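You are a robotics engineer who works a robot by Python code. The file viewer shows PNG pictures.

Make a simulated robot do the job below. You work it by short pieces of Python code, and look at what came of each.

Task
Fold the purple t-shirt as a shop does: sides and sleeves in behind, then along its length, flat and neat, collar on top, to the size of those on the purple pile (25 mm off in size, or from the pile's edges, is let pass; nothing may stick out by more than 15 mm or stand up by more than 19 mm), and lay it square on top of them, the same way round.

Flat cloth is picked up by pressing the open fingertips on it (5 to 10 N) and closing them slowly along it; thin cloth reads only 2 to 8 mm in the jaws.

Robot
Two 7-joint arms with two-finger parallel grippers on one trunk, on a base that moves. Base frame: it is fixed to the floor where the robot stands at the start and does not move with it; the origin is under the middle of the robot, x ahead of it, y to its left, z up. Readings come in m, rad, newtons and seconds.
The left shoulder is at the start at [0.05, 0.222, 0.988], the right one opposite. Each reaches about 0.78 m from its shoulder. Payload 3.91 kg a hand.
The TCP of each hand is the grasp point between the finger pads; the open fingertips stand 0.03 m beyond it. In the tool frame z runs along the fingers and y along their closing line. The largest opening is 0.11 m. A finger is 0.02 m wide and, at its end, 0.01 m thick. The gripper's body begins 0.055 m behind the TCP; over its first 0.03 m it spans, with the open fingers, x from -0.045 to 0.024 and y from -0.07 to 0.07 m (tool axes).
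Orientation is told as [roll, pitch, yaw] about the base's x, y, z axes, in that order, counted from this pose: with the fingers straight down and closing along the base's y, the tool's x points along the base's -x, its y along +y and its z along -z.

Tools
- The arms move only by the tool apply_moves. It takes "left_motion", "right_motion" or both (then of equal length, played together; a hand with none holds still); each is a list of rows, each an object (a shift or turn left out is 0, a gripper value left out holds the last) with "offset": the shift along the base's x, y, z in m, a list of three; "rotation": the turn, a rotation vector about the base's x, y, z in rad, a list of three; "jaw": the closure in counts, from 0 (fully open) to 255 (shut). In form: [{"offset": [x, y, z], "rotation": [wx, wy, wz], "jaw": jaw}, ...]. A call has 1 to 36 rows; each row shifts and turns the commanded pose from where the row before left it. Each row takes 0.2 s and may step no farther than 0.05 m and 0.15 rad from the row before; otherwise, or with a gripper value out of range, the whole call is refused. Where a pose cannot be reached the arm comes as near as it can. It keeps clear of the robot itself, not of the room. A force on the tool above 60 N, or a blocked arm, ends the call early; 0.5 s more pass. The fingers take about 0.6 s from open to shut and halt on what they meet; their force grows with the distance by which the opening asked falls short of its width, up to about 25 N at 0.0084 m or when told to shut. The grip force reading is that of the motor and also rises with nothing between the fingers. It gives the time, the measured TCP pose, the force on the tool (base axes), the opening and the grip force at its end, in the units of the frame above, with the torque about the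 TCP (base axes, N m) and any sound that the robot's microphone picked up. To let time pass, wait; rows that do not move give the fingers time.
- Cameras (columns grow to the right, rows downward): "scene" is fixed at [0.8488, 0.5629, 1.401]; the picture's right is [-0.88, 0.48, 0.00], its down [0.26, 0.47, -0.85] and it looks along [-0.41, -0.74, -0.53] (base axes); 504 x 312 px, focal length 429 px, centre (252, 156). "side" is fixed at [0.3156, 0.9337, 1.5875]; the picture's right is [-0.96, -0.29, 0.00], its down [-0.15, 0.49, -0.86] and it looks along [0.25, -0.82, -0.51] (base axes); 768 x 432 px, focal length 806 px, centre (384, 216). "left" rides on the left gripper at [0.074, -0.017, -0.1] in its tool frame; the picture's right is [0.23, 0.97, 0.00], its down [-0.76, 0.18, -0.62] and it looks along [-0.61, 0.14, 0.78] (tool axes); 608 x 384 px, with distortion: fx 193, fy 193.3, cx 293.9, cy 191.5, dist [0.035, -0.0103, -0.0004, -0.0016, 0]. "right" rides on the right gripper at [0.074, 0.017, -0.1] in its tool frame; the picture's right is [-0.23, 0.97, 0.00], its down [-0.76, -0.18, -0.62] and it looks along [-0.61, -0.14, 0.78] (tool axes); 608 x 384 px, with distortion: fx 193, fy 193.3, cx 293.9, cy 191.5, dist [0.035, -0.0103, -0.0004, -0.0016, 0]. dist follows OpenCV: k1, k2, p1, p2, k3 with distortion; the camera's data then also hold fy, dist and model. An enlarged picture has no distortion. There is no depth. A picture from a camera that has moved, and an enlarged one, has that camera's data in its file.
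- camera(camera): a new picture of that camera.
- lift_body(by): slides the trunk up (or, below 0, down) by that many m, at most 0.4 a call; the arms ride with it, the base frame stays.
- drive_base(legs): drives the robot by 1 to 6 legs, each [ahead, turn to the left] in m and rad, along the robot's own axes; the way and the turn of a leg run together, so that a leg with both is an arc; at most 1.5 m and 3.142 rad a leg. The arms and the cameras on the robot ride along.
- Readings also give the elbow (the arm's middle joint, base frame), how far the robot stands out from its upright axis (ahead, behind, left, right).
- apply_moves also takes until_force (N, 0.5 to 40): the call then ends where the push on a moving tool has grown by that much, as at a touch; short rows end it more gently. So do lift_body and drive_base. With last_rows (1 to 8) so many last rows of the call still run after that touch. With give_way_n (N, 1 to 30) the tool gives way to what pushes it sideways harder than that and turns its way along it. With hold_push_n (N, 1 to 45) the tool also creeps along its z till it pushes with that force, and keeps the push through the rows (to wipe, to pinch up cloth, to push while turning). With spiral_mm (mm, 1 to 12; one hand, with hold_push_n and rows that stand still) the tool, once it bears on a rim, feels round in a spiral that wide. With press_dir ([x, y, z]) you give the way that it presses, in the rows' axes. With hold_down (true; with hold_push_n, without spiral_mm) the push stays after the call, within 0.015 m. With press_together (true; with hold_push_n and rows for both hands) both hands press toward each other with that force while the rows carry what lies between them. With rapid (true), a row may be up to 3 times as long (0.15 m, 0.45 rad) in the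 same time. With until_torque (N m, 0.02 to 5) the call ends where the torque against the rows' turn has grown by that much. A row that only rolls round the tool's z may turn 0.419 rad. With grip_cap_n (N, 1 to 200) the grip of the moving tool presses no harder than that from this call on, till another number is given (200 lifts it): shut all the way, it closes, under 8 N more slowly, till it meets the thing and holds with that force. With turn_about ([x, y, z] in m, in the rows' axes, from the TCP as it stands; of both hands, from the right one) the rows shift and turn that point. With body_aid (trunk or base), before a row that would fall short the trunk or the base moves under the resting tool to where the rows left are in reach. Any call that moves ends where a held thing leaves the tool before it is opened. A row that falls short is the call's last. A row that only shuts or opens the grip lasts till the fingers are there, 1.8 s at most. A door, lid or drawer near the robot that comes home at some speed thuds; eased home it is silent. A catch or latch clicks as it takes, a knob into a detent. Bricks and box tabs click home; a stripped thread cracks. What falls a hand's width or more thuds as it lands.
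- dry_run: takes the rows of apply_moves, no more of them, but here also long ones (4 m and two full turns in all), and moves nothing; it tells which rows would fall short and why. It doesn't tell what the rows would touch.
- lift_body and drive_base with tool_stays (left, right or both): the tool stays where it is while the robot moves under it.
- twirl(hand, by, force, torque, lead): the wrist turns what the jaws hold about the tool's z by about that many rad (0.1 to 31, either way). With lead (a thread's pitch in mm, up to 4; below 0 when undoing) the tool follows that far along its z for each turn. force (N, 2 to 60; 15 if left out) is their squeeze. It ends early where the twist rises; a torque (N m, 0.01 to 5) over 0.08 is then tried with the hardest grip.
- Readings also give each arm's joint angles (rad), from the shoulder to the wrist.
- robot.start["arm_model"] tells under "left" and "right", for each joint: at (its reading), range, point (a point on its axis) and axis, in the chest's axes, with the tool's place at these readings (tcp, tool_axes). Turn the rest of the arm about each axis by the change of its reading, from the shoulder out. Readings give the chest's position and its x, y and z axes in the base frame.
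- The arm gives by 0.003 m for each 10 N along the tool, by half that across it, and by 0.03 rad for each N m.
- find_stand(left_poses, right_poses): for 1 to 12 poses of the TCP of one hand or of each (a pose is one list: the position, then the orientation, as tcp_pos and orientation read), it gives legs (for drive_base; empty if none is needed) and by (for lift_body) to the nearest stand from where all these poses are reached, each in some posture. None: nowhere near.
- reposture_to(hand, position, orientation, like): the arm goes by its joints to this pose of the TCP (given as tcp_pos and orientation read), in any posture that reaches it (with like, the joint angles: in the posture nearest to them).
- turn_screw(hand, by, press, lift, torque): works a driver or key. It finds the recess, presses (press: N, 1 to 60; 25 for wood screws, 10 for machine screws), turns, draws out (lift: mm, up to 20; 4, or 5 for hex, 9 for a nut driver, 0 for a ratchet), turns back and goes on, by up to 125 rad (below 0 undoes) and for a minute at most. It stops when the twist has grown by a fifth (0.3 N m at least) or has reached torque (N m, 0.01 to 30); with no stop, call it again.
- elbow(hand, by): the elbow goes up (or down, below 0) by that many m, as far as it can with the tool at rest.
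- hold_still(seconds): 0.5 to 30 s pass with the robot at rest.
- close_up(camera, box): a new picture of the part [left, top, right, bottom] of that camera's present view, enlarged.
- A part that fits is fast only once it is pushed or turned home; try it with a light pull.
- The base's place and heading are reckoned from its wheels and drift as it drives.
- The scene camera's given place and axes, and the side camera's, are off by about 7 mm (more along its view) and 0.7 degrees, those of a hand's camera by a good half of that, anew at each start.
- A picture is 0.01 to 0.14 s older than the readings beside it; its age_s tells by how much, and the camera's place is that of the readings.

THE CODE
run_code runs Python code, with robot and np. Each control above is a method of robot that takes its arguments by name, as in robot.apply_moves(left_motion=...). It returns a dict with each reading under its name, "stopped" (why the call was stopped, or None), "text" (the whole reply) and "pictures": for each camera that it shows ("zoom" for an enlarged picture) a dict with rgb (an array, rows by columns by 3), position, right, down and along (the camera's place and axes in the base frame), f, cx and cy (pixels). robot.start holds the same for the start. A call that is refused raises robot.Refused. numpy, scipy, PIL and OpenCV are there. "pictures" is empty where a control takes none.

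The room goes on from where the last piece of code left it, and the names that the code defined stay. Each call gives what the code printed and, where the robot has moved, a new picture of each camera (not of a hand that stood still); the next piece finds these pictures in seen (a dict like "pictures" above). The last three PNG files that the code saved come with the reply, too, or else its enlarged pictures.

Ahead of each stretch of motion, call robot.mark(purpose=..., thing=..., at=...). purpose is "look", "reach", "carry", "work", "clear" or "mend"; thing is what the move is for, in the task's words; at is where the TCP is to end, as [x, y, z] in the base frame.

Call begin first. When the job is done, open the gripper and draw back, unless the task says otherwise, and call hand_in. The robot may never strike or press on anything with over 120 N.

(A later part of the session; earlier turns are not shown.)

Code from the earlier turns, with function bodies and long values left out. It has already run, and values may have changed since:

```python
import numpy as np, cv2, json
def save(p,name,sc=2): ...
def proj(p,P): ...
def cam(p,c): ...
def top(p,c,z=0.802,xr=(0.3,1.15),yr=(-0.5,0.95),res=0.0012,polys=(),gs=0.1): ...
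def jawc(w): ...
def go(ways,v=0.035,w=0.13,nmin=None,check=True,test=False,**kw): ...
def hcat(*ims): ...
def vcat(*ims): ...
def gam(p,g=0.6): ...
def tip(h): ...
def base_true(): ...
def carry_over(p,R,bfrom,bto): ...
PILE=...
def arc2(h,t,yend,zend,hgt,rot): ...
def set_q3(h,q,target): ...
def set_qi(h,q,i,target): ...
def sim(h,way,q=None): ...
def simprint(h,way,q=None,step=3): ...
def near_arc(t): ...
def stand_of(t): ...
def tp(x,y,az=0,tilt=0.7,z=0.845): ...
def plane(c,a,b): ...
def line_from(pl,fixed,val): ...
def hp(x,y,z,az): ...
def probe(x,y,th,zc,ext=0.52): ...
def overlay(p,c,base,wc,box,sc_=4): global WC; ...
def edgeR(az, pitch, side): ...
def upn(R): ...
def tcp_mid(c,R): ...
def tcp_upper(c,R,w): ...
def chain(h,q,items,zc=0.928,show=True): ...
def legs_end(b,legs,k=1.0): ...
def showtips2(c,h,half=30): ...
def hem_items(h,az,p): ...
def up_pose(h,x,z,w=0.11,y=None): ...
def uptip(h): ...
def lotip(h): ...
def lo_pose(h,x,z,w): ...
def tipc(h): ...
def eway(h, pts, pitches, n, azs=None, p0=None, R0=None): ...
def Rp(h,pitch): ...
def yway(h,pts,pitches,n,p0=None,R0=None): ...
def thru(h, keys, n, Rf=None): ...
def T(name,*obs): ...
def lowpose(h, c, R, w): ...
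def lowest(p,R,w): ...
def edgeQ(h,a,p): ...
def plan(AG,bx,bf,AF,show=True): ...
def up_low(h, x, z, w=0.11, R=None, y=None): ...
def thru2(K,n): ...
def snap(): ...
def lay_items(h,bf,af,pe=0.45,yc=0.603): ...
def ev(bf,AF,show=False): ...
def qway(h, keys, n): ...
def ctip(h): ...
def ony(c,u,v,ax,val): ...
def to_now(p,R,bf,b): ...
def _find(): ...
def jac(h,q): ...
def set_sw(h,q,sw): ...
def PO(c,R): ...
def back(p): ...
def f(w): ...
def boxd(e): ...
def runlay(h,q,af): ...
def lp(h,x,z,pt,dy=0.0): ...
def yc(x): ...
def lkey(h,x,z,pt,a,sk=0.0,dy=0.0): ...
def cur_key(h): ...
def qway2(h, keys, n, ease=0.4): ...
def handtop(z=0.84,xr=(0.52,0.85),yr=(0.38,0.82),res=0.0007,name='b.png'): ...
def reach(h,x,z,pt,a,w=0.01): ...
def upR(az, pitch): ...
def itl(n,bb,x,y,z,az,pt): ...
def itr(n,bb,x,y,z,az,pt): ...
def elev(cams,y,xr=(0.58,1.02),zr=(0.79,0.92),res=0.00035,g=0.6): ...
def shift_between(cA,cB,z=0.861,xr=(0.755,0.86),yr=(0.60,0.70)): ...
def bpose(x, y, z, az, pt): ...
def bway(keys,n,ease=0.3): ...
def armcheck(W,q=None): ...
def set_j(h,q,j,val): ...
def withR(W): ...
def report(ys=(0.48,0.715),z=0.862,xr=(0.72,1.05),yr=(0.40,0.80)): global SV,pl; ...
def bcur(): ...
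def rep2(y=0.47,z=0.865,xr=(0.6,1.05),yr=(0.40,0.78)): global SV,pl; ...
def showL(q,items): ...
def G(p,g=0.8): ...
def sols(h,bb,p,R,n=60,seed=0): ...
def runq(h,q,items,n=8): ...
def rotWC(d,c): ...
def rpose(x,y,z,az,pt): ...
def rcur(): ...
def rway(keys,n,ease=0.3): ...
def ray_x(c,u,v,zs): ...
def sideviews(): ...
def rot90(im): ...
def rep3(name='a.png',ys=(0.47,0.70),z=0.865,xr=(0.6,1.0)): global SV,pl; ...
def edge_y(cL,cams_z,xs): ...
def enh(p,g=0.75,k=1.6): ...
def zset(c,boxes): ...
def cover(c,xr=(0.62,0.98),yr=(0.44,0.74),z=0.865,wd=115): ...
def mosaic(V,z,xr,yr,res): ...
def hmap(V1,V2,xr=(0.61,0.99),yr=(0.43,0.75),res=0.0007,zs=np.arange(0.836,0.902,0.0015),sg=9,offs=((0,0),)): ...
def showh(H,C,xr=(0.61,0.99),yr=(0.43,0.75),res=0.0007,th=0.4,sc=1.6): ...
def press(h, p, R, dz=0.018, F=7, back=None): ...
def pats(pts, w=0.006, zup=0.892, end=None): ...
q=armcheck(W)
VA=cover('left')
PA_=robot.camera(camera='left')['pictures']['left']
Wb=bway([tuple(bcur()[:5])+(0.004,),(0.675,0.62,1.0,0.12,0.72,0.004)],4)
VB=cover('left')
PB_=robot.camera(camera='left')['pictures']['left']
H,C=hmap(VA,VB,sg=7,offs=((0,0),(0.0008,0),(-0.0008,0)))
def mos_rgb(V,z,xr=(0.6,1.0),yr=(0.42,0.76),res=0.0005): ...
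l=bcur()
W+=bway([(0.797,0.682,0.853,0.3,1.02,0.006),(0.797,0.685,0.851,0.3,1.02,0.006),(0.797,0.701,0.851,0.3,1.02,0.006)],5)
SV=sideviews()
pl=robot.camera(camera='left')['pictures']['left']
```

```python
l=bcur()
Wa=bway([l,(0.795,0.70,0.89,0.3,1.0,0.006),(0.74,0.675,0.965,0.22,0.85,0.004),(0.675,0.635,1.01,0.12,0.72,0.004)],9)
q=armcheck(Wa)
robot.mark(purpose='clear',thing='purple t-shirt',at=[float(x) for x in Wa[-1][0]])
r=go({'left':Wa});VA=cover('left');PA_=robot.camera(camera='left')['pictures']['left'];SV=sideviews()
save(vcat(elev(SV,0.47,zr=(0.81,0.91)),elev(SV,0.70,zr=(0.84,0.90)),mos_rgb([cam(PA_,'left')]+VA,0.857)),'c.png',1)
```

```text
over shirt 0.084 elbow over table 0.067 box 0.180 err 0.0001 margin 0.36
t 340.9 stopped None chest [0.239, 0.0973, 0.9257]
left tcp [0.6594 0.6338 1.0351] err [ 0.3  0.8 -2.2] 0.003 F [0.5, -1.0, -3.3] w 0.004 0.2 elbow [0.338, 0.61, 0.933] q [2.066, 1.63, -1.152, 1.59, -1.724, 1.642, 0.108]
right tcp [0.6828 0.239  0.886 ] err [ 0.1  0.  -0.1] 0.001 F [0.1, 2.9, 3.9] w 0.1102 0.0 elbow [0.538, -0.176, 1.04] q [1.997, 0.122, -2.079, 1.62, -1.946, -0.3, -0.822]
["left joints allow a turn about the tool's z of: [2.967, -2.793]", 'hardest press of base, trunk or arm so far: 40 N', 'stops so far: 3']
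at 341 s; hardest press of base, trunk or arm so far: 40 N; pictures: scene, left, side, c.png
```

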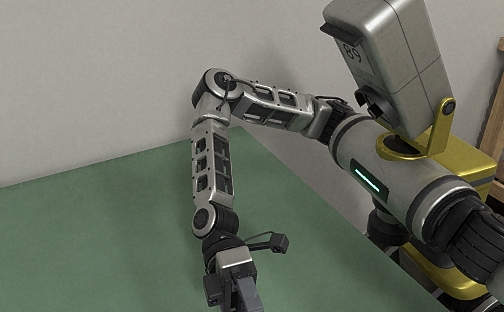

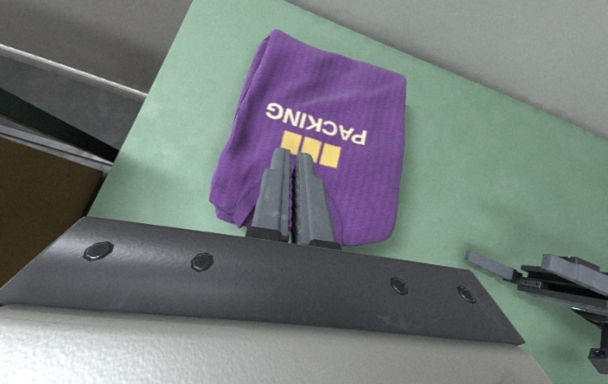

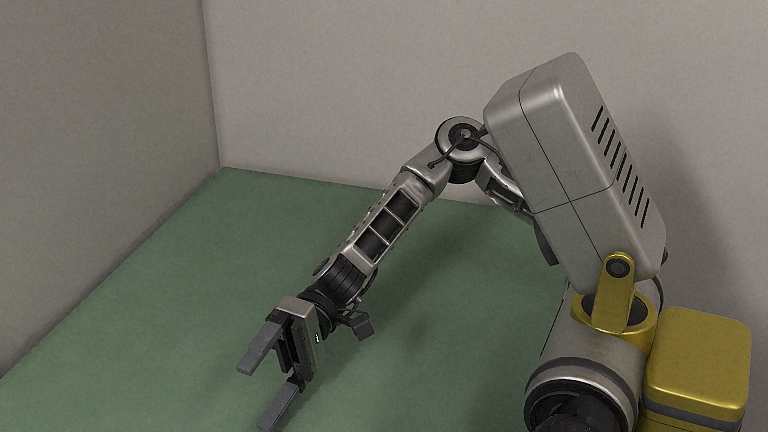

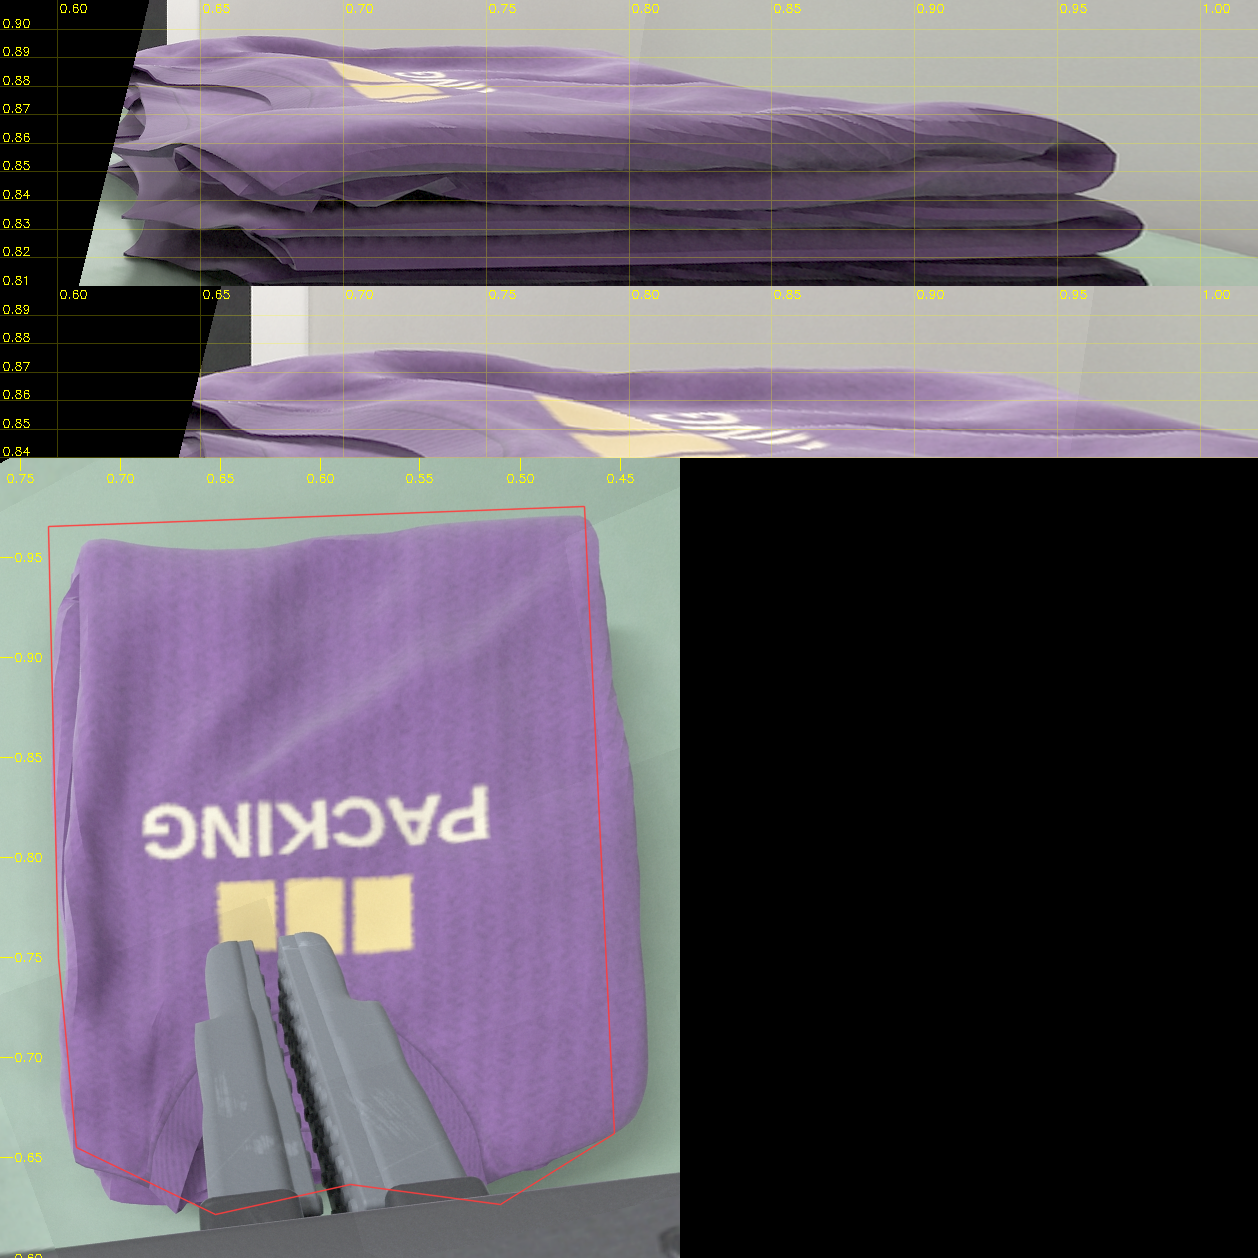

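```python
l=bcur()
W=bway([tuple(l[:5])+(0.004,),(0.705,0.69,0.935,0.17,1.0,0.006),(0.72,0.71,0.89,0.2,1.17,0.006),(0.72,0.711,0.86,0.2,1.2,0.006)],9)
W+=[(*bpose(0.72,0.711,z,0.2,1.2),jawc(0.006)) for z in (0.851,0.847,0.847)]
W+=bway([(0.72,0.711,0.847,0.2,1.2,0.006),(0.718,0.71,0.89,0.2,1.15,0.006),(0.695,0.66,0.965,0.17,0.9,0.03),(0.675,0.59,1.01,0.1,0.72,0.07)],9)
q=armcheck(W)
Wb=bway([(0.675,0.59,1.01,0.1,0.72,0.07),(0.675,0.45,1.01,-0.05,0.72,0.11)],5);armcheck(Wb,q);simprint('left',[x[:2] for x in Wb],q=q,step=2)
robot.mark(purpose='mend',thing='purple t-shirt, left side fold',at=[0.718,0.71,0.879])
r=go({'left':W});VA=cover('left');PA_=robot.camera(camera='left')['pictures']['left'];SV=sideviews()
save(vcat(elev(SV,0.47,zr=(0.81,0.91)),elev(SV,0.70,zr=(0.84,0.90)),mos_rgb([cam(PA_,'left')]+VA,0.857)),'d.png',1)
```

```text
over shirt 0.084 elbow over table 0.068 box 0.180 err 0.0002 margin 0.30
over shirt 1.000 elbow over table 0.070 box 0.183 err 0.0001 margin 0.34
   [ 2.06  1.61 -1.15  1.79 -1.68  1.66  0.29] e0.0001 elbow [0.346 0.605 0.936] sw -40 rob [0.05 0.52 0.01]
   [ 2.07  1.56 -1.15  1.92 -1.63  1.67  0.43] e0.0001 elbow [0.358 0.603 0.943] sw -37 rob [0.06 0.52 0.02]
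   [ 2.07  1.49 -1.15  2.01 -1.61  1.67  0.55] e0.0001 elbow [0.377 0.599 0.953] sw -34 rob [0.08 0.52 0.03]
t 345.5 stopped None chest [0.239, 0.0973, 0.9256]
left tcp [0.6595 0.5894 1.0356] err [ 0.4  1.  -1.7] 0.008 F [-0.6, 0.5, -0.7] w 0.0702 0.1 elbow [0.341, 0.61, 0.934] q [2.096, 1.621, -1.185, 1.723, -1.696, 1.66, 0.232]
right tcp [0.6827 0.239  0.886 ] err [ 0.   0.  -0.1] 0.0 F [-0.5, 3.1, 4.1] w 0.1102 0.1 elbow [0.538, -0.176, 1.04] q [1.997, 0.122, -2.079, 1.62, -1.946, -0.3, -0.822]
["left joints allow a turn about the tool's z of: [3.142, -2.618]", 'hardest press of base, trunk or arm so far: 40 N', 'stops so far: 3']
at 345 s; hardest press of base, trunk or arm so far: 40 N; pictures: scene, left, side, d.png
```

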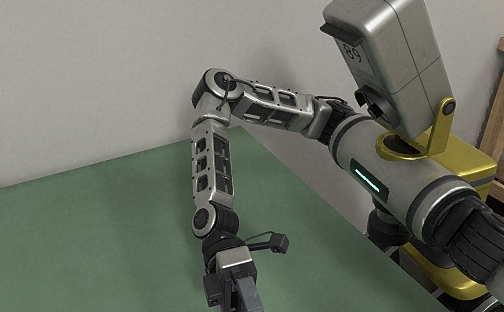

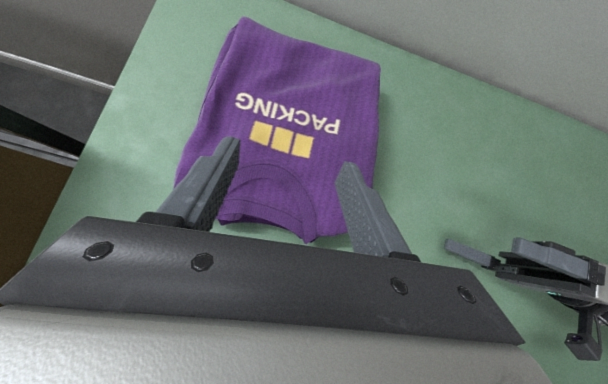

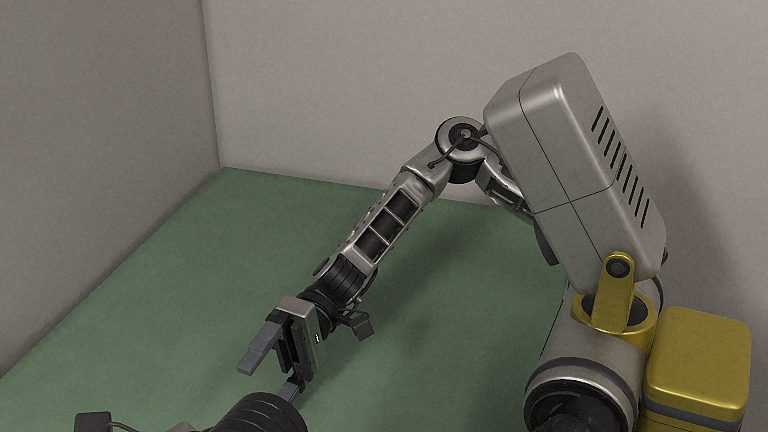

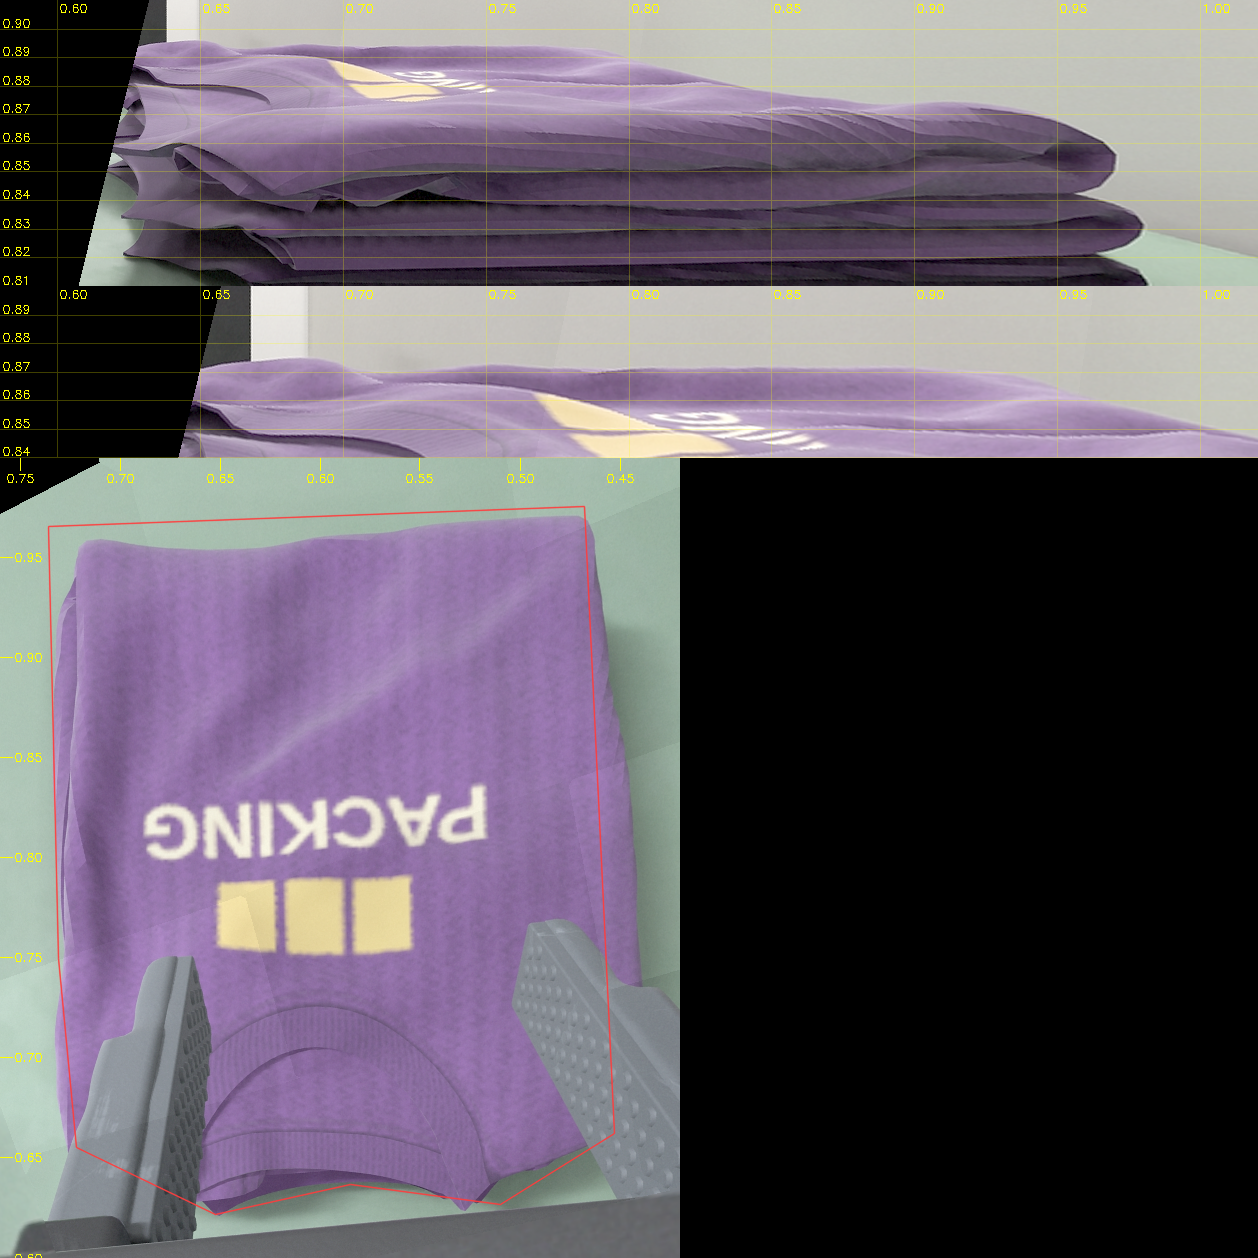

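```python
Wb=bway([bcur(),(0.675,0.45,1.01,-0.05,0.72,0.11)],5)
robot.mark(purpose='look',thing='purple t-shirt, right edge',at=[float(x) for x in Wb[-1][0]])
r=go({'left':Wb});VB=cover('left',yr=(0.42,0.74));PB_=robot.camera(camera='left')['pictures']['left']
H,C=hmap(VA,VB,sg=7,offs=((0,0),(0.0008,0),(-0.0008,0)))
save(hcat(showh(H,C,sc=1.48),mos_rgb([cam(PB_,'left')]+VB,0.86)),'a.png',1);print(np.percentile(H[C>0.45],[5,25,50,75,95,99]),VB[0]['position'])
```

```text
t 347.1 stopped None chest [0.239, 0.0973, 0.9256]
left tcp [0.6594 0.4517 1.0359] err [ 0.3  0.9 -1.4] 0.003 F [-0.8, 0.2, -2.3] w 0.1102 0.0 elbow [0.374, 0.604, 0.952] q [2.047, 1.492, -1.129, 2.014, -1.607, 1.669, 0.552]
right tcp [0.6827 0.239  0.886 ] err [ 0.   0.  -0.1] 0.002 F [-0.6, 3.2, 4.2] w 0.1102 0.0 elbow [0.538, -0.176, 1.039] q [1.997, 0.122, -2.079, 1.62, -1.946, -0.3, -0.822]
["left joints allow a turn about the tool's z of: [3.491, -2.443]", 'hardest press of base, trunk or arm so far: 40 N', 'stops so far: 3']
[0.8465 0.8555 0.8585 0.8645 0.869  0.875 ] [0.63852171 0.46737291 1.14491287]
at 347 s; hardest press of base, trunk or arm so far: 40 N; pictures: scene, left, side, a.png
```

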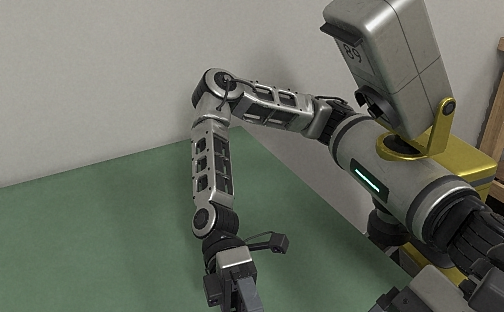

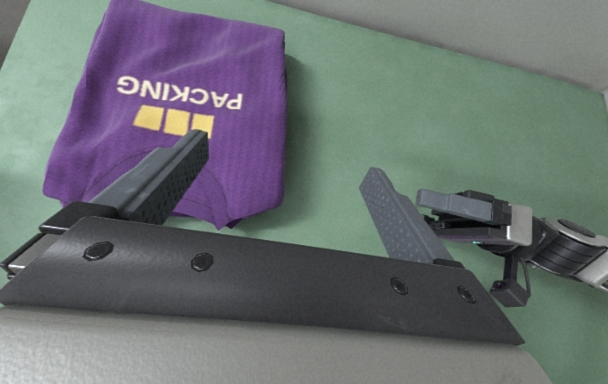

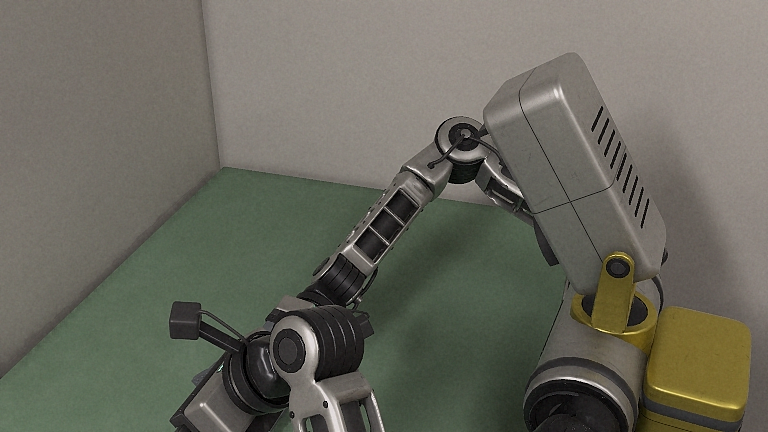

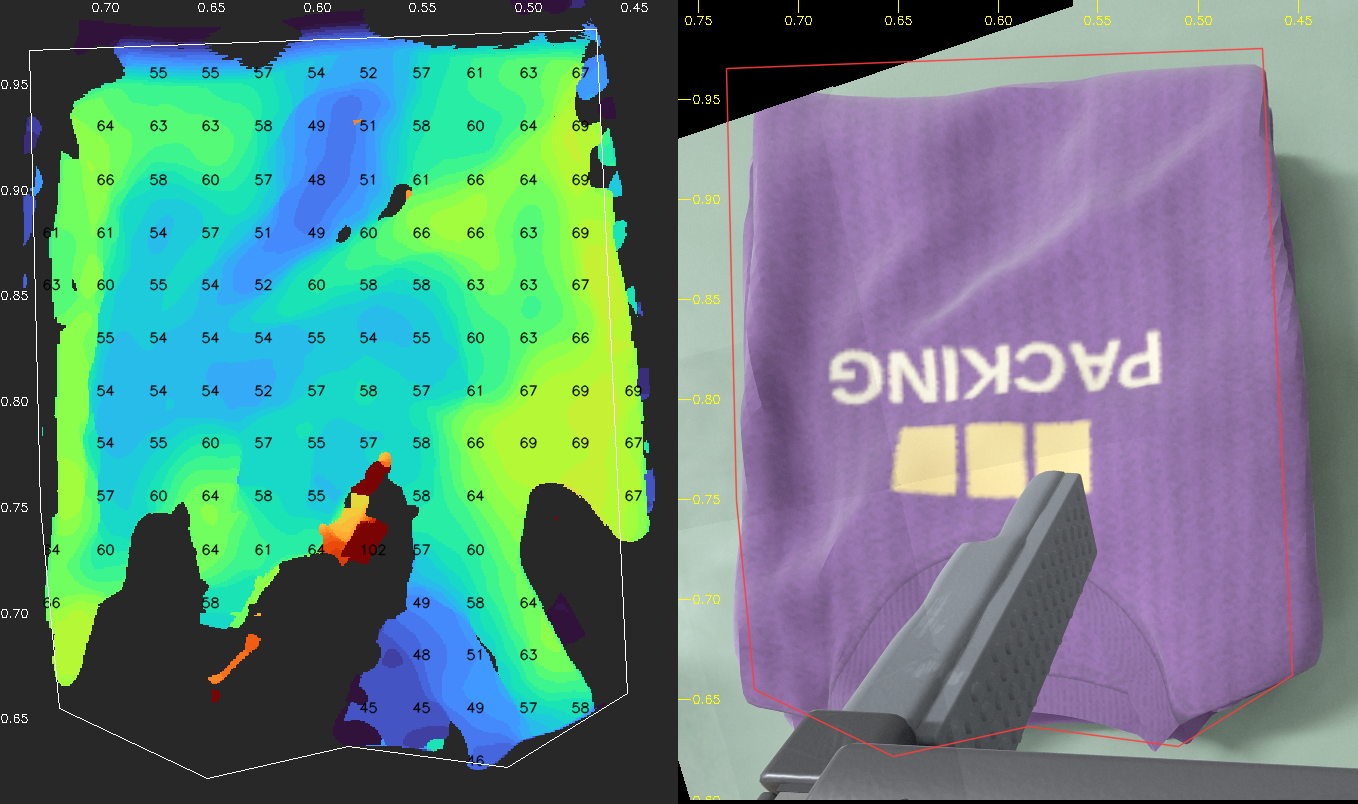

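```python
def redge(V,xs=(0.68,0.70,0.72,0.75,0.78,0.80,0.83,0.86,0.90),z=0.86):
    im=mos_rgb(V,z,(0.6,1.0),(0.42,0.50)).astype(int);m=(im[...,2]>im[...,1]+14)&(im[...,0]>im[...,1]+8)&(im[...,0]<250);o=[]
    for x in xs:
        i=int((1.0-x)/0.0005);j=np.where(m[i-2:i+3].all(0))[0];y=0.50-j.max()*0.0005 if len(j) else np.nan
        o.append((x,round(y,4),round((0.453+(x-0.662)*0.015/0.314-y)*1000)))
    return o
print(redge([cam(PB_,'left')]+VB))
l=bcur()
W=bway([l,(0.74,0.458,0.945,0.0,1.0,0.04),(0.768,0.463,0.895,0.0,1.2,0.008),(0.77,0.463,0.862,0.0,1.25,0.006)],10)
W+=[(*bpose(0.77,y,z,0.0,1.25),jawc(0.006)) for y,z in ((0.465,0.853),(0.466,0.849),(0.466,0.849),(0.466,0.849),(0.466,0.849))]
W+=bway([(0.77,0.466,0.849,0,1.25,0.006),(0.77,0.466,0.885,0,1.22,0.006),(0.745,0.475,0.92,0,1.0,0.006),(0.72,0.485,0.94,0,0.85,0.006)],6)
armcheck(W)
robot.mark(purpose='work',thing='purple t-shirt, right side fold',at=[0.771,0.466,0.881])
r=go({'left':W});pl=robot.camera(camera='left')['pictures']['left'];SV=sideviews();V=cover('left',xr=(0.68,0.95),yr=(0.42,0.52))
print(redge([cam(pl,'left')]+V))
save(vcat(elev(SV,0.47,zr=(0.81,0.91)),mos_rgb([cam(pl,'left')]+V,0.86)),'b.png',1)
```

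```text
[(0.68, np.float64(0.439), 15), (0.7, np.float64(0.439), 16), (0.72, np.float64(0.4415), 14), (0.75, np.float64(0.443), 14), (0.78, np.float64(0.4455), 13), (0.8, np.float64(0.446), 14), (0.83, np.float64(0.4485), 13), (0.86, np.float64(0.452), 10), (0.9, np.float64(0.459), 5)]
over shirt 0.070 elbow over table 0.078 box 0.215 err 0.0001 margin 0.28
t 351.7 stopped None chest [0.2391, 0.0972, 0.926]
left tcp [0.7083 0.4858 0.9675] err [ 0.6  0.8 -1.6] 0.003 F [-0.8, -0.6, -3.4] w 0.0065 0.0 elbow [0.375, 0.604, 0.943] q [1.866, 1.51, -1.216, 1.899, -1.682, 1.545, 0.471]
right tcp [0.6829 0.2389 0.886 ] err [ 0.2 -0.1 -0.1] 0.0 F [-0.2, 3.1, 4.3] w 0.1102 0.0 elbow [0.538, -0.176, 1.04] q [1.995, 0.122, -2.079, 1.62, -1.946, -0.3, -0.824]
["left joints allow a turn about the tool's z of: [3.316, -2.443]", 'hardest press of base, trunk or arm so far: 40 N', 'stops so far: 3']
[(0.68, np.float64(0.4645), -11), (0.7, np.float64(0.467), -12), (0.72, np.float64(0.47), -14), (0.75, np.float64(0.4435), 14), (0.78, np.float64(0.446), 13), (0.8, np.float64(0.4455), 14), (0.83, np.float64(0.448), 13), (0.86, np.float64(0.454), 8), (0.9, np.float64(0.459), 5)]
at 352 s; hardest press of base, trunk or arm so far: 40 N; pictures: scene, left, side, b.png
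```

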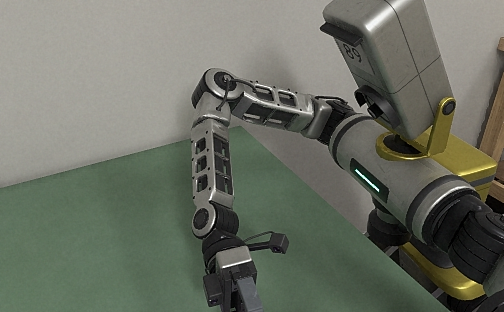

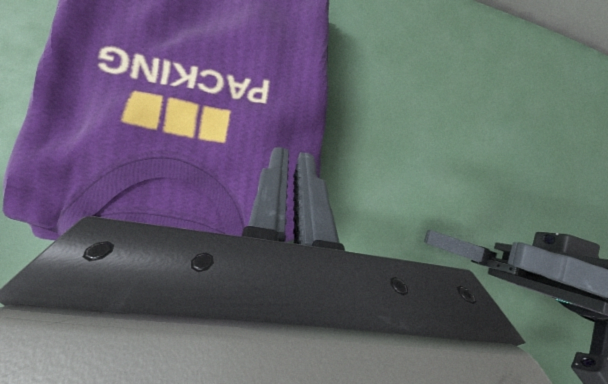

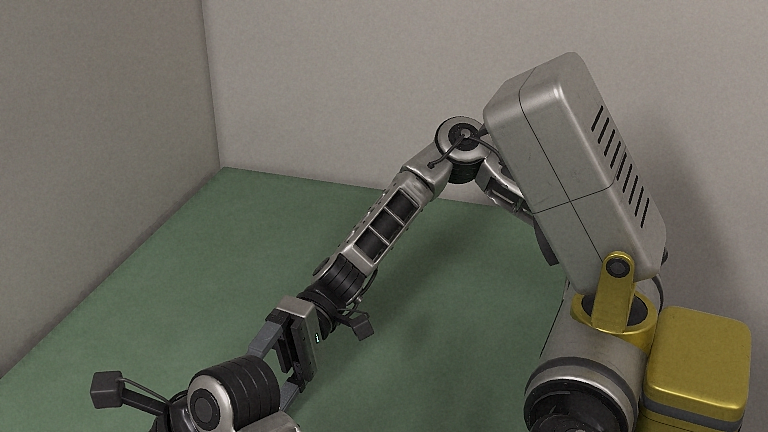

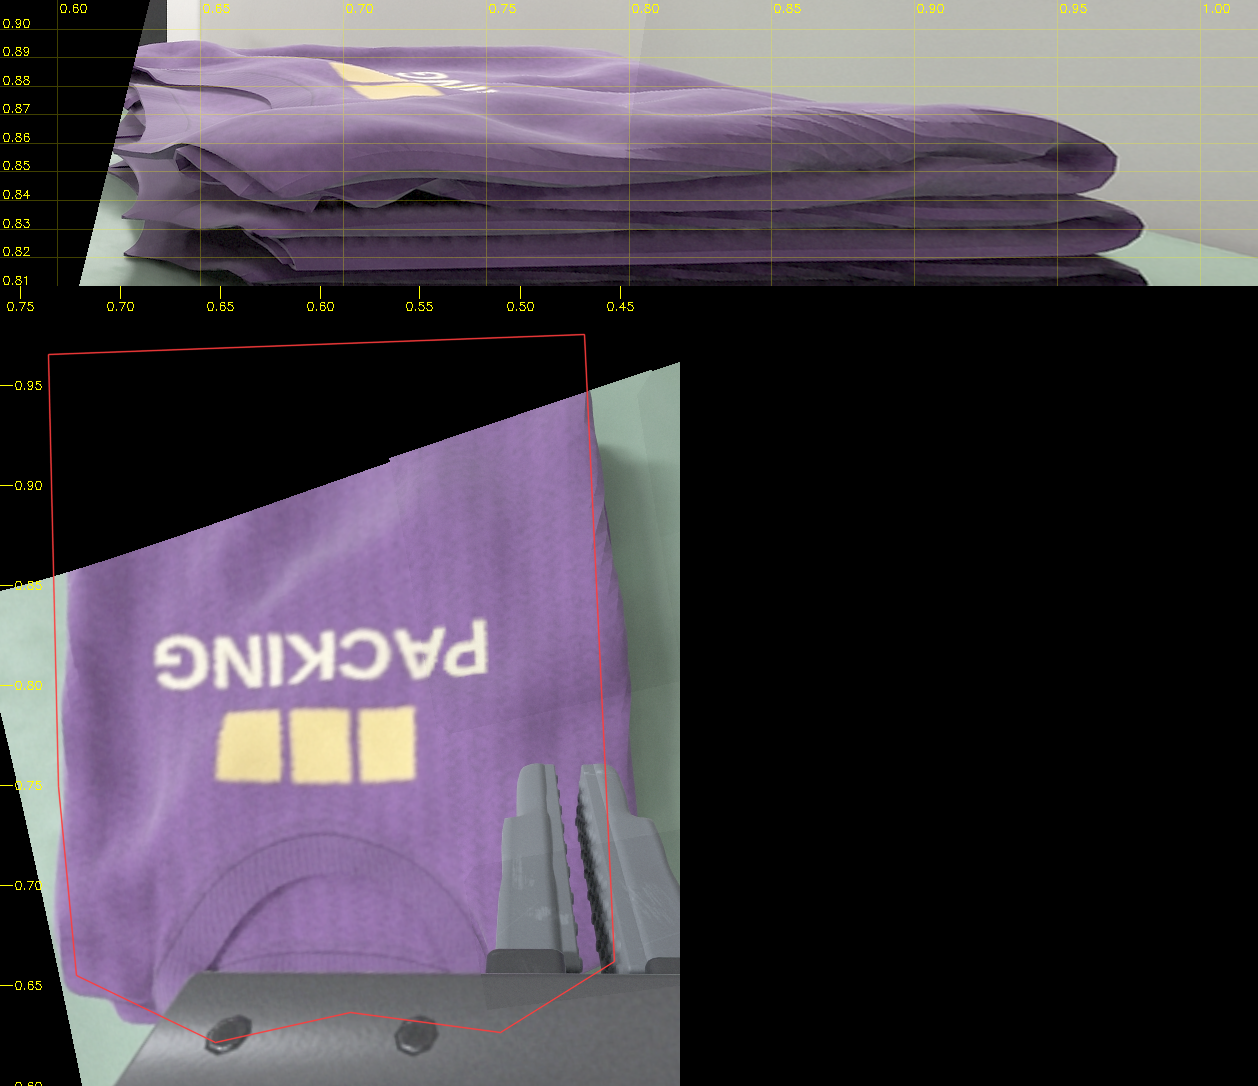

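```python
def pats2(pts,w=0.006,zup=0.89,end=()):
    # pts: (x,y,z,az,pt,dy): as pats, with a small sideways drag dy and a longer dwell
    cur=tuple(bcur()[:5]);W=[]
    for x,y,z,az,pt,dy in pts:
        d=np.hypot(x-cur[0],y-cur[1])
        if cur[2]<0.87: W+=bway([cur+(w,),(cur[0]+0.03*(x-cur[0]),cur[1]+0.03*(y-cur[1]),zup-0.008,cur[3],cur[4],w),((x+cur[0])/2,(y+cur[1])/2,zup+0.004+0.08*d,(az+cur[3])/2,(pt+cur[4])/2,w),(x-0.02*(x-cur[0]),y-0.02*(y-cur[1]),zup-0.006,az,pt,w),(x,y,z+0.012,az,pt,w)],5+int(d/0.035),ease=0.1)
        else: W+=bway([cur+(w,),(x,y,zup,az,pt,w),(x,y,z+0.012,az,pt,w)],5,ease=0.1)
        W+=[(*bpose(x,y+dy*0.6,z+0.004,az,pt),jawc(w))]+[(*bpose(x,y+dy,z,az,pt),jawc(w))]*3;cur=(x,y+dy,z,az,pt)
    if end: W+=bway([cur+(w,),(cur[0],cur[1],zup-0.005,cur[3],cur[4],w)]+list(end),3+3*len(end),ease=0.2)
    return W
W=pats2([(0.70,0.466,0.848,0.0,1.2,0.005),(0.782,0.503,0.851,0.03,1.25,0.002),(0.845,0.468,0.849,0.05,1.22,0.003),(0.908,0.476,0.8495,0.12,1.1,0.0),(0.672,0.712,0.847,0.2,1.15,0.0)],end=[(0.675,0.69,0.96,0.17,0.9,0.005),(0.67,0.645,1.01,0.12,0.72,0.004)])
q=armcheck(W);simprint('left',[x[:2] for x in W],step=7);print(len(W))
robot.mark(purpose='work',thing='purple t-shirt, side folds',at=[0.669,0.711,0.879])
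r=go({'left':W})
VA=cover('left');PA_=robot.camera(camera='left')['pictures']['left'];SV=sideviews()
save(vcat(elev(SV,0.47,zr=(0.81,0.91)),elev(SV,0.70,zr=(0.84,0.90)),mos_rgb([cam(PA_,'left')]+VA,0.857)),'c.png',1)
```

```text
over shirt 0.038 elbow over table 0.065 box 0.176 err 0.0002 margin 0.21
   [ 1.77  1.43 -1.3   1.86 -1.6   1.69  0.53] e0.0001 elbow [0.402 0.593 0.944] sw -15 rob [0.11 0.51 0.02]
   [ 1.84  1.31 -1.28  1.66 -1.62  1.79  0.44] e0.0001 elbow [0.431 0.58  0.956] sw -20 rob [0.14 0.51 0.03]
   [ 1.74  1.2  -1.34  1.39 -1.68  1.66  0.31] e0.0000 elbow [0.463 0.565 0.952] sw -15 rob [0.17 0.49 0.03]
   [ 1.79  0.95 -1.34  1.11 -1.75  1.66  0.3 ] e0.0000 elbow [0.52  0.517 0.972] sw -16 rob [0.23 0.45 0.05]
   [ 1.81  0.92 -1.34  1.05 -1.76  1.67  0.27] e0.0001 elbow [0.525 0.511 0.977] sw -17 rob [0.24 0.45 0.05]
   [ 1.72  0.83 -1.35  0.9  -1.83  1.44  0.28] e0.0000 elbow [0.544 0.492 0.962] sw -14 rob [0.26 0.43 0.04]
   [ 1.88  1.12 -1.32  1.08 -1.8   1.67  0.18] e0.0001 elbow [0.478 0.551 0.976] sw -23 rob [0.19 0.48 0.05]
   [ 1.9   1.55 -1.3   1.21 -1.76  1.71 -0.08] e0.0000 elbow [0.367 0.602 0.94 ] sw -29 rob [0.07 0.52 0.01]
   [ 1.92  1.55 -1.29  1.19 -1.77  1.73 -0.1 ] e0.0001 elbow [0.367 0.602 0.94 ] sw -30 rob [0.07 0.52 0.01]
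   [ 2.07  1.64 -1.14  1.56 -1.72  1.65  0.07] e0.0000 elbow [0.339 0.606 0.933] sw -45 rob [0.04 0.52 0.01]
68
t 366.4 stopped None chest [0.239, 0.0972, 0.9249]
left tcp [0.6543 0.6445 1.0353] err [ 0.1  1.4 -2. ] 0.01 F [-0.5, 1.4, -2.8] w 0.0032 0.0 elbow [0.336, 0.61, 0.933] q [1.962, 1.635, -1.038, 1.552, -1.714, 1.651, 0.068]
right tcp [0.6827 0.2389 0.886 ] err [ 0.  -0.1 -0.1] 0.0 F [0.4, 2.6, 3.6] w 0.1102 0.1 elbow [0.538, -0.176, 1.039] q [1.998, 0.122, -2.079, 1.62, -1.946, -0.3, -0.82]
["left joints allow a turn about the tool's z of: [2.967, -2.793]", 'hardest press of base, trunk or arm so far: 40 N', 'stops so far: 3']
at 366 s; hardest press of base, trunk or arm so far: 40 N; pictures: scene, left, side, c.png
```

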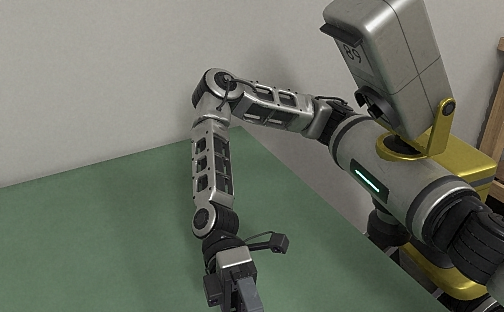

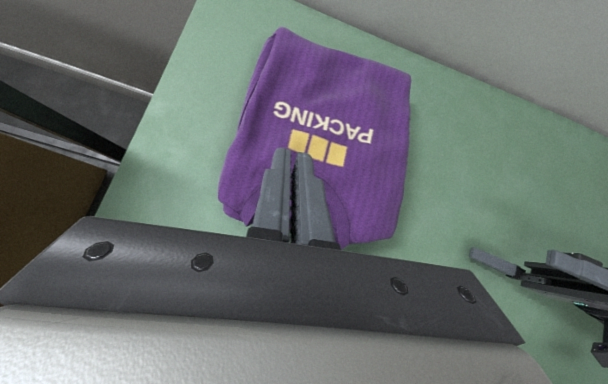

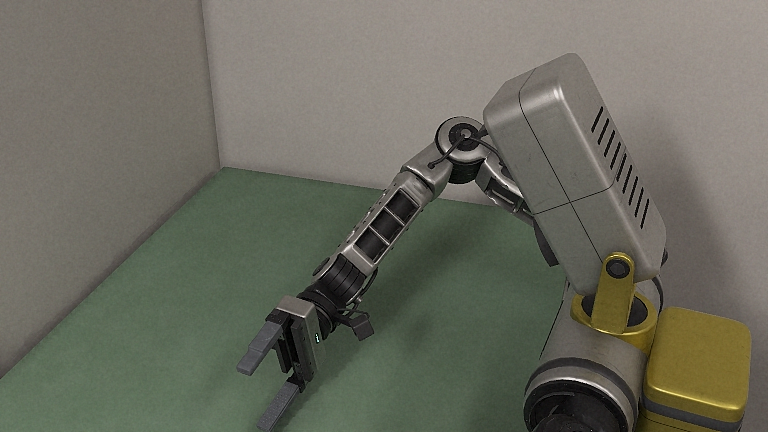

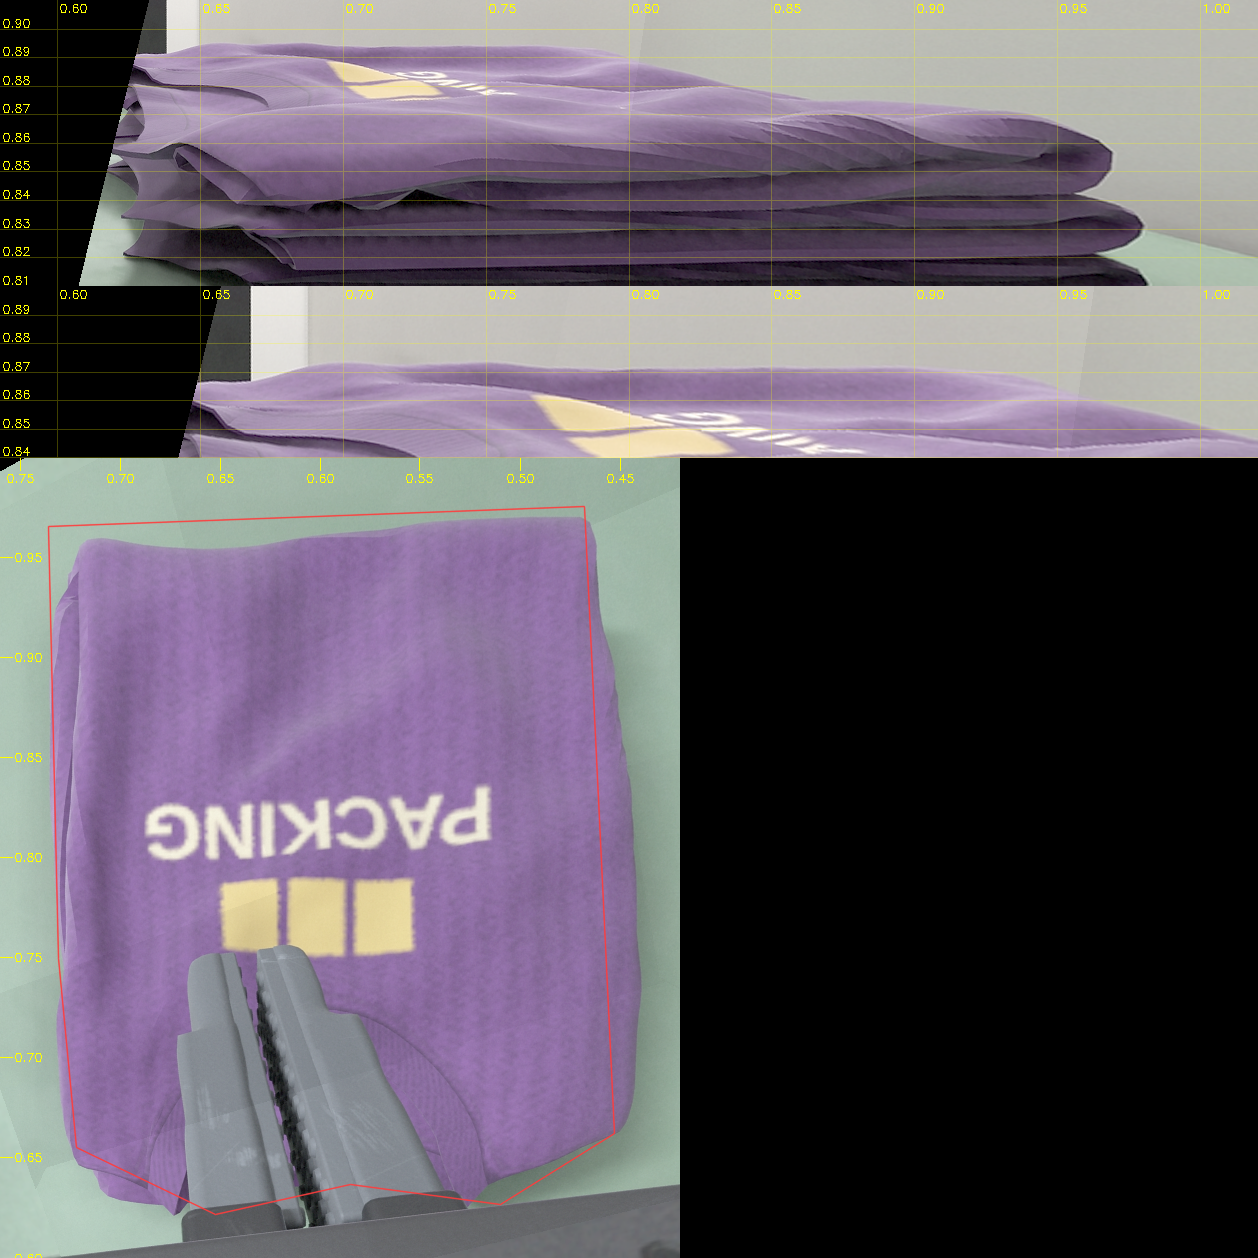

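```python
Wb=bway([bcur(),(0.668,0.55,1.02,0.04,0.72,0.05),(0.665,0.45,1.03,-0.05,0.72,0.11)],7);armcheck(Wb)
robot.mark(purpose='clear',thing='purple t-shirt',at=[float(x) for x in Wb[-1][0]])
r=go({'left':Wb});VB=cover('left',yr=(0.42,0.74));PB_=robot.camera(camera='left')['pictures']['left']
H,C=hmap(VA,VB,sg=7,offs=((0,0),(0.0008,0),(-0.0008,0)))
print(redge([cam(PB_,'left')]+VB,z=0.857))
save(hcat(showh(H,C,sc=1.48),mos_rgb([cam(PB_,'left')]+VB,0.857)),'d.png',1);print(np.percentile(H[C>0.5],[5,25,50,75,95,99]),VB[0]['position'])
```

```text
over shirt 1.000 elbow over table 0.068 box 0.176 err 0.0001 margin 0.24
t 368.3 stopped None chest [0.239, 0.0973, 0.9249]
left tcp [0.6501 0.4522 1.0548] err [ 1.   1.4 -2.5] 0.006 F [-2.0, -1.0, -1.6] w 0.1102 0.1 elbow [0.387, 0.6, 0.956] q [1.941, 1.443, -0.935, 1.974, -1.599, 1.766, 0.55]
right tcp [0.6827 0.239  0.886 ] err [ 0.   0.  -0.1] 0.002 F [0.0, 2.6, 4.0] w 0.1102 0.0 elbow [0.538, -0.176, 1.039] q [1.998, 0.122, -2.079, 1.62, -1.946, -0.3, -0.82]
["left joints allow a turn about the tool's z of: [3.491, -2.443]", 'hardest press of base, trunk or arm so far: 40 N', 'stops so far: 3']
[(0.68, np.float64(0.44), 14), (0.7, np.float64(0.439), 16), (0.72, np.float64(0.4395), 16), (0.75, np.float64(0.4415), 16), (0.78, np.float64(0.444), 15), (0.8, np.float64(0.445), 15), (0.83, np.float64(0.4475), 14), (0.86, np.float64(0.4515), 11), (0.9, np.float64(0.4575), 7)]
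[0.848  0.8555 0.86   0.8645 0.8675 0.902 ] [0.62967588 0.46839722 1.16360781]
at 368 s; hardest press of base, trunk or arm so far: 40 N; pictures: scene, left, side, d.png
```

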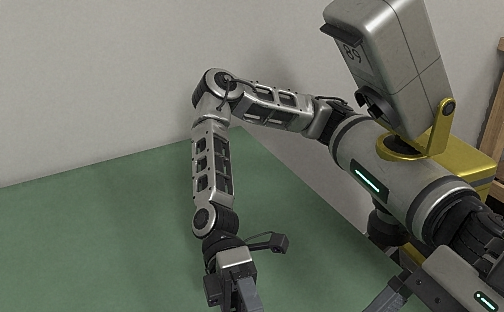

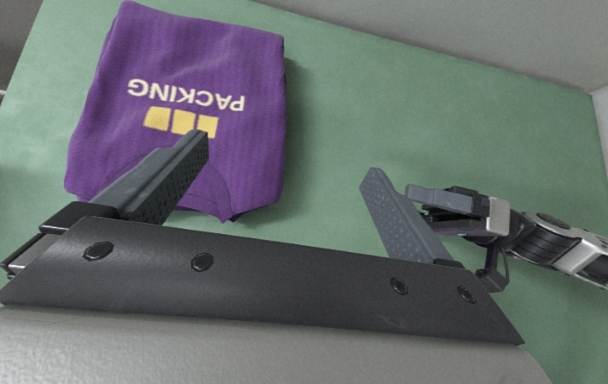

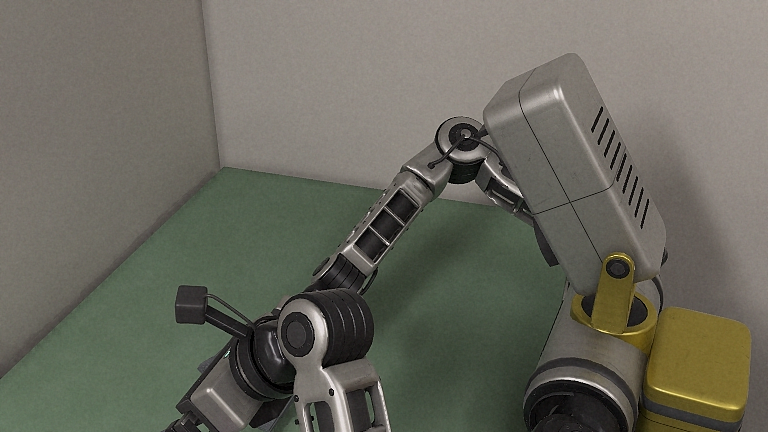

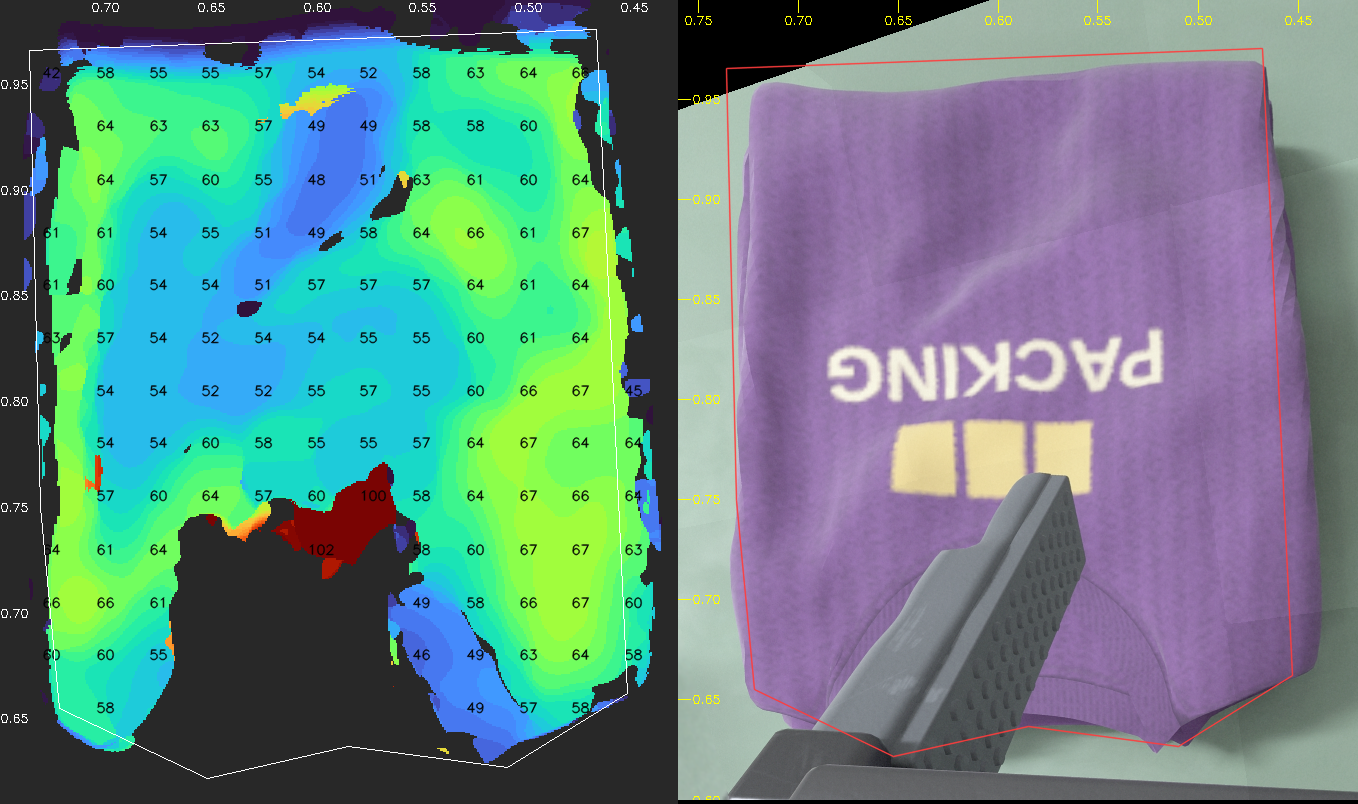

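```python
WL=bway([bcur(),(0.60,0.39,1.05,-0.1,0.55,0.11)],5);armcheck(WL);simprint('left',[x[:2] for x in WL],step=2)
WR=rway([rcur(),(0.665,0.20,0.90,1.35,0.25,0.11)],5);simprint('right',[x[:2] for x in WR],step=2)
go({'left':WL,'right':WR},test=True)
```

```text
over shirt 1.000 elbow over table 0.090 box 0.217 err 0.0001 margin 0.22
   [ 1.96  1.45 -0.92  2.03 -1.58  1.77  0.59] e0.0000 elbow [0.386 0.596 0.956] sw -40 rob [0.09 0.52 0.03]
   [ 2.01  1.47 -0.87  2.16 -1.53  1.77  0.69] e0.0001 elbow [0.38  0.598 0.956] sw -44 rob [0.09 0.52 0.03]
   [ 2.06  1.46 -0.82  2.25 -1.48  1.78  0.78] e0.0000 elbow [0.379 0.598 0.959] sw -49 rob [0.09 0.52 0.03]
   [ 2.01  0.16 -2.07  1.67 -1.94 -0.28 -0.83] e0.0000 elbow [ 0.528 -0.194  1.043] sw 34 rob [ 0.32 -0.25  0.12]
   [ 2.06  0.27 -2.08  1.78 -1.93 -0.25 -0.84] e0.0000 elbow [ 0.515 -0.224  1.054] sw 33 rob [ 0.31 -0.28  0.13]
   [ 2.12  0.35 -2.1   1.87 -1.93 -0.24 -0.83] e0.0000 elbow [ 0.499 -0.247  1.065] sw 33 rob [ 0.3  -0.31  0.14]
5 rows: every row is in reach
at 368 s; hardest press of base, trunk or arm so far: 40 N; pictures: scene, side
```

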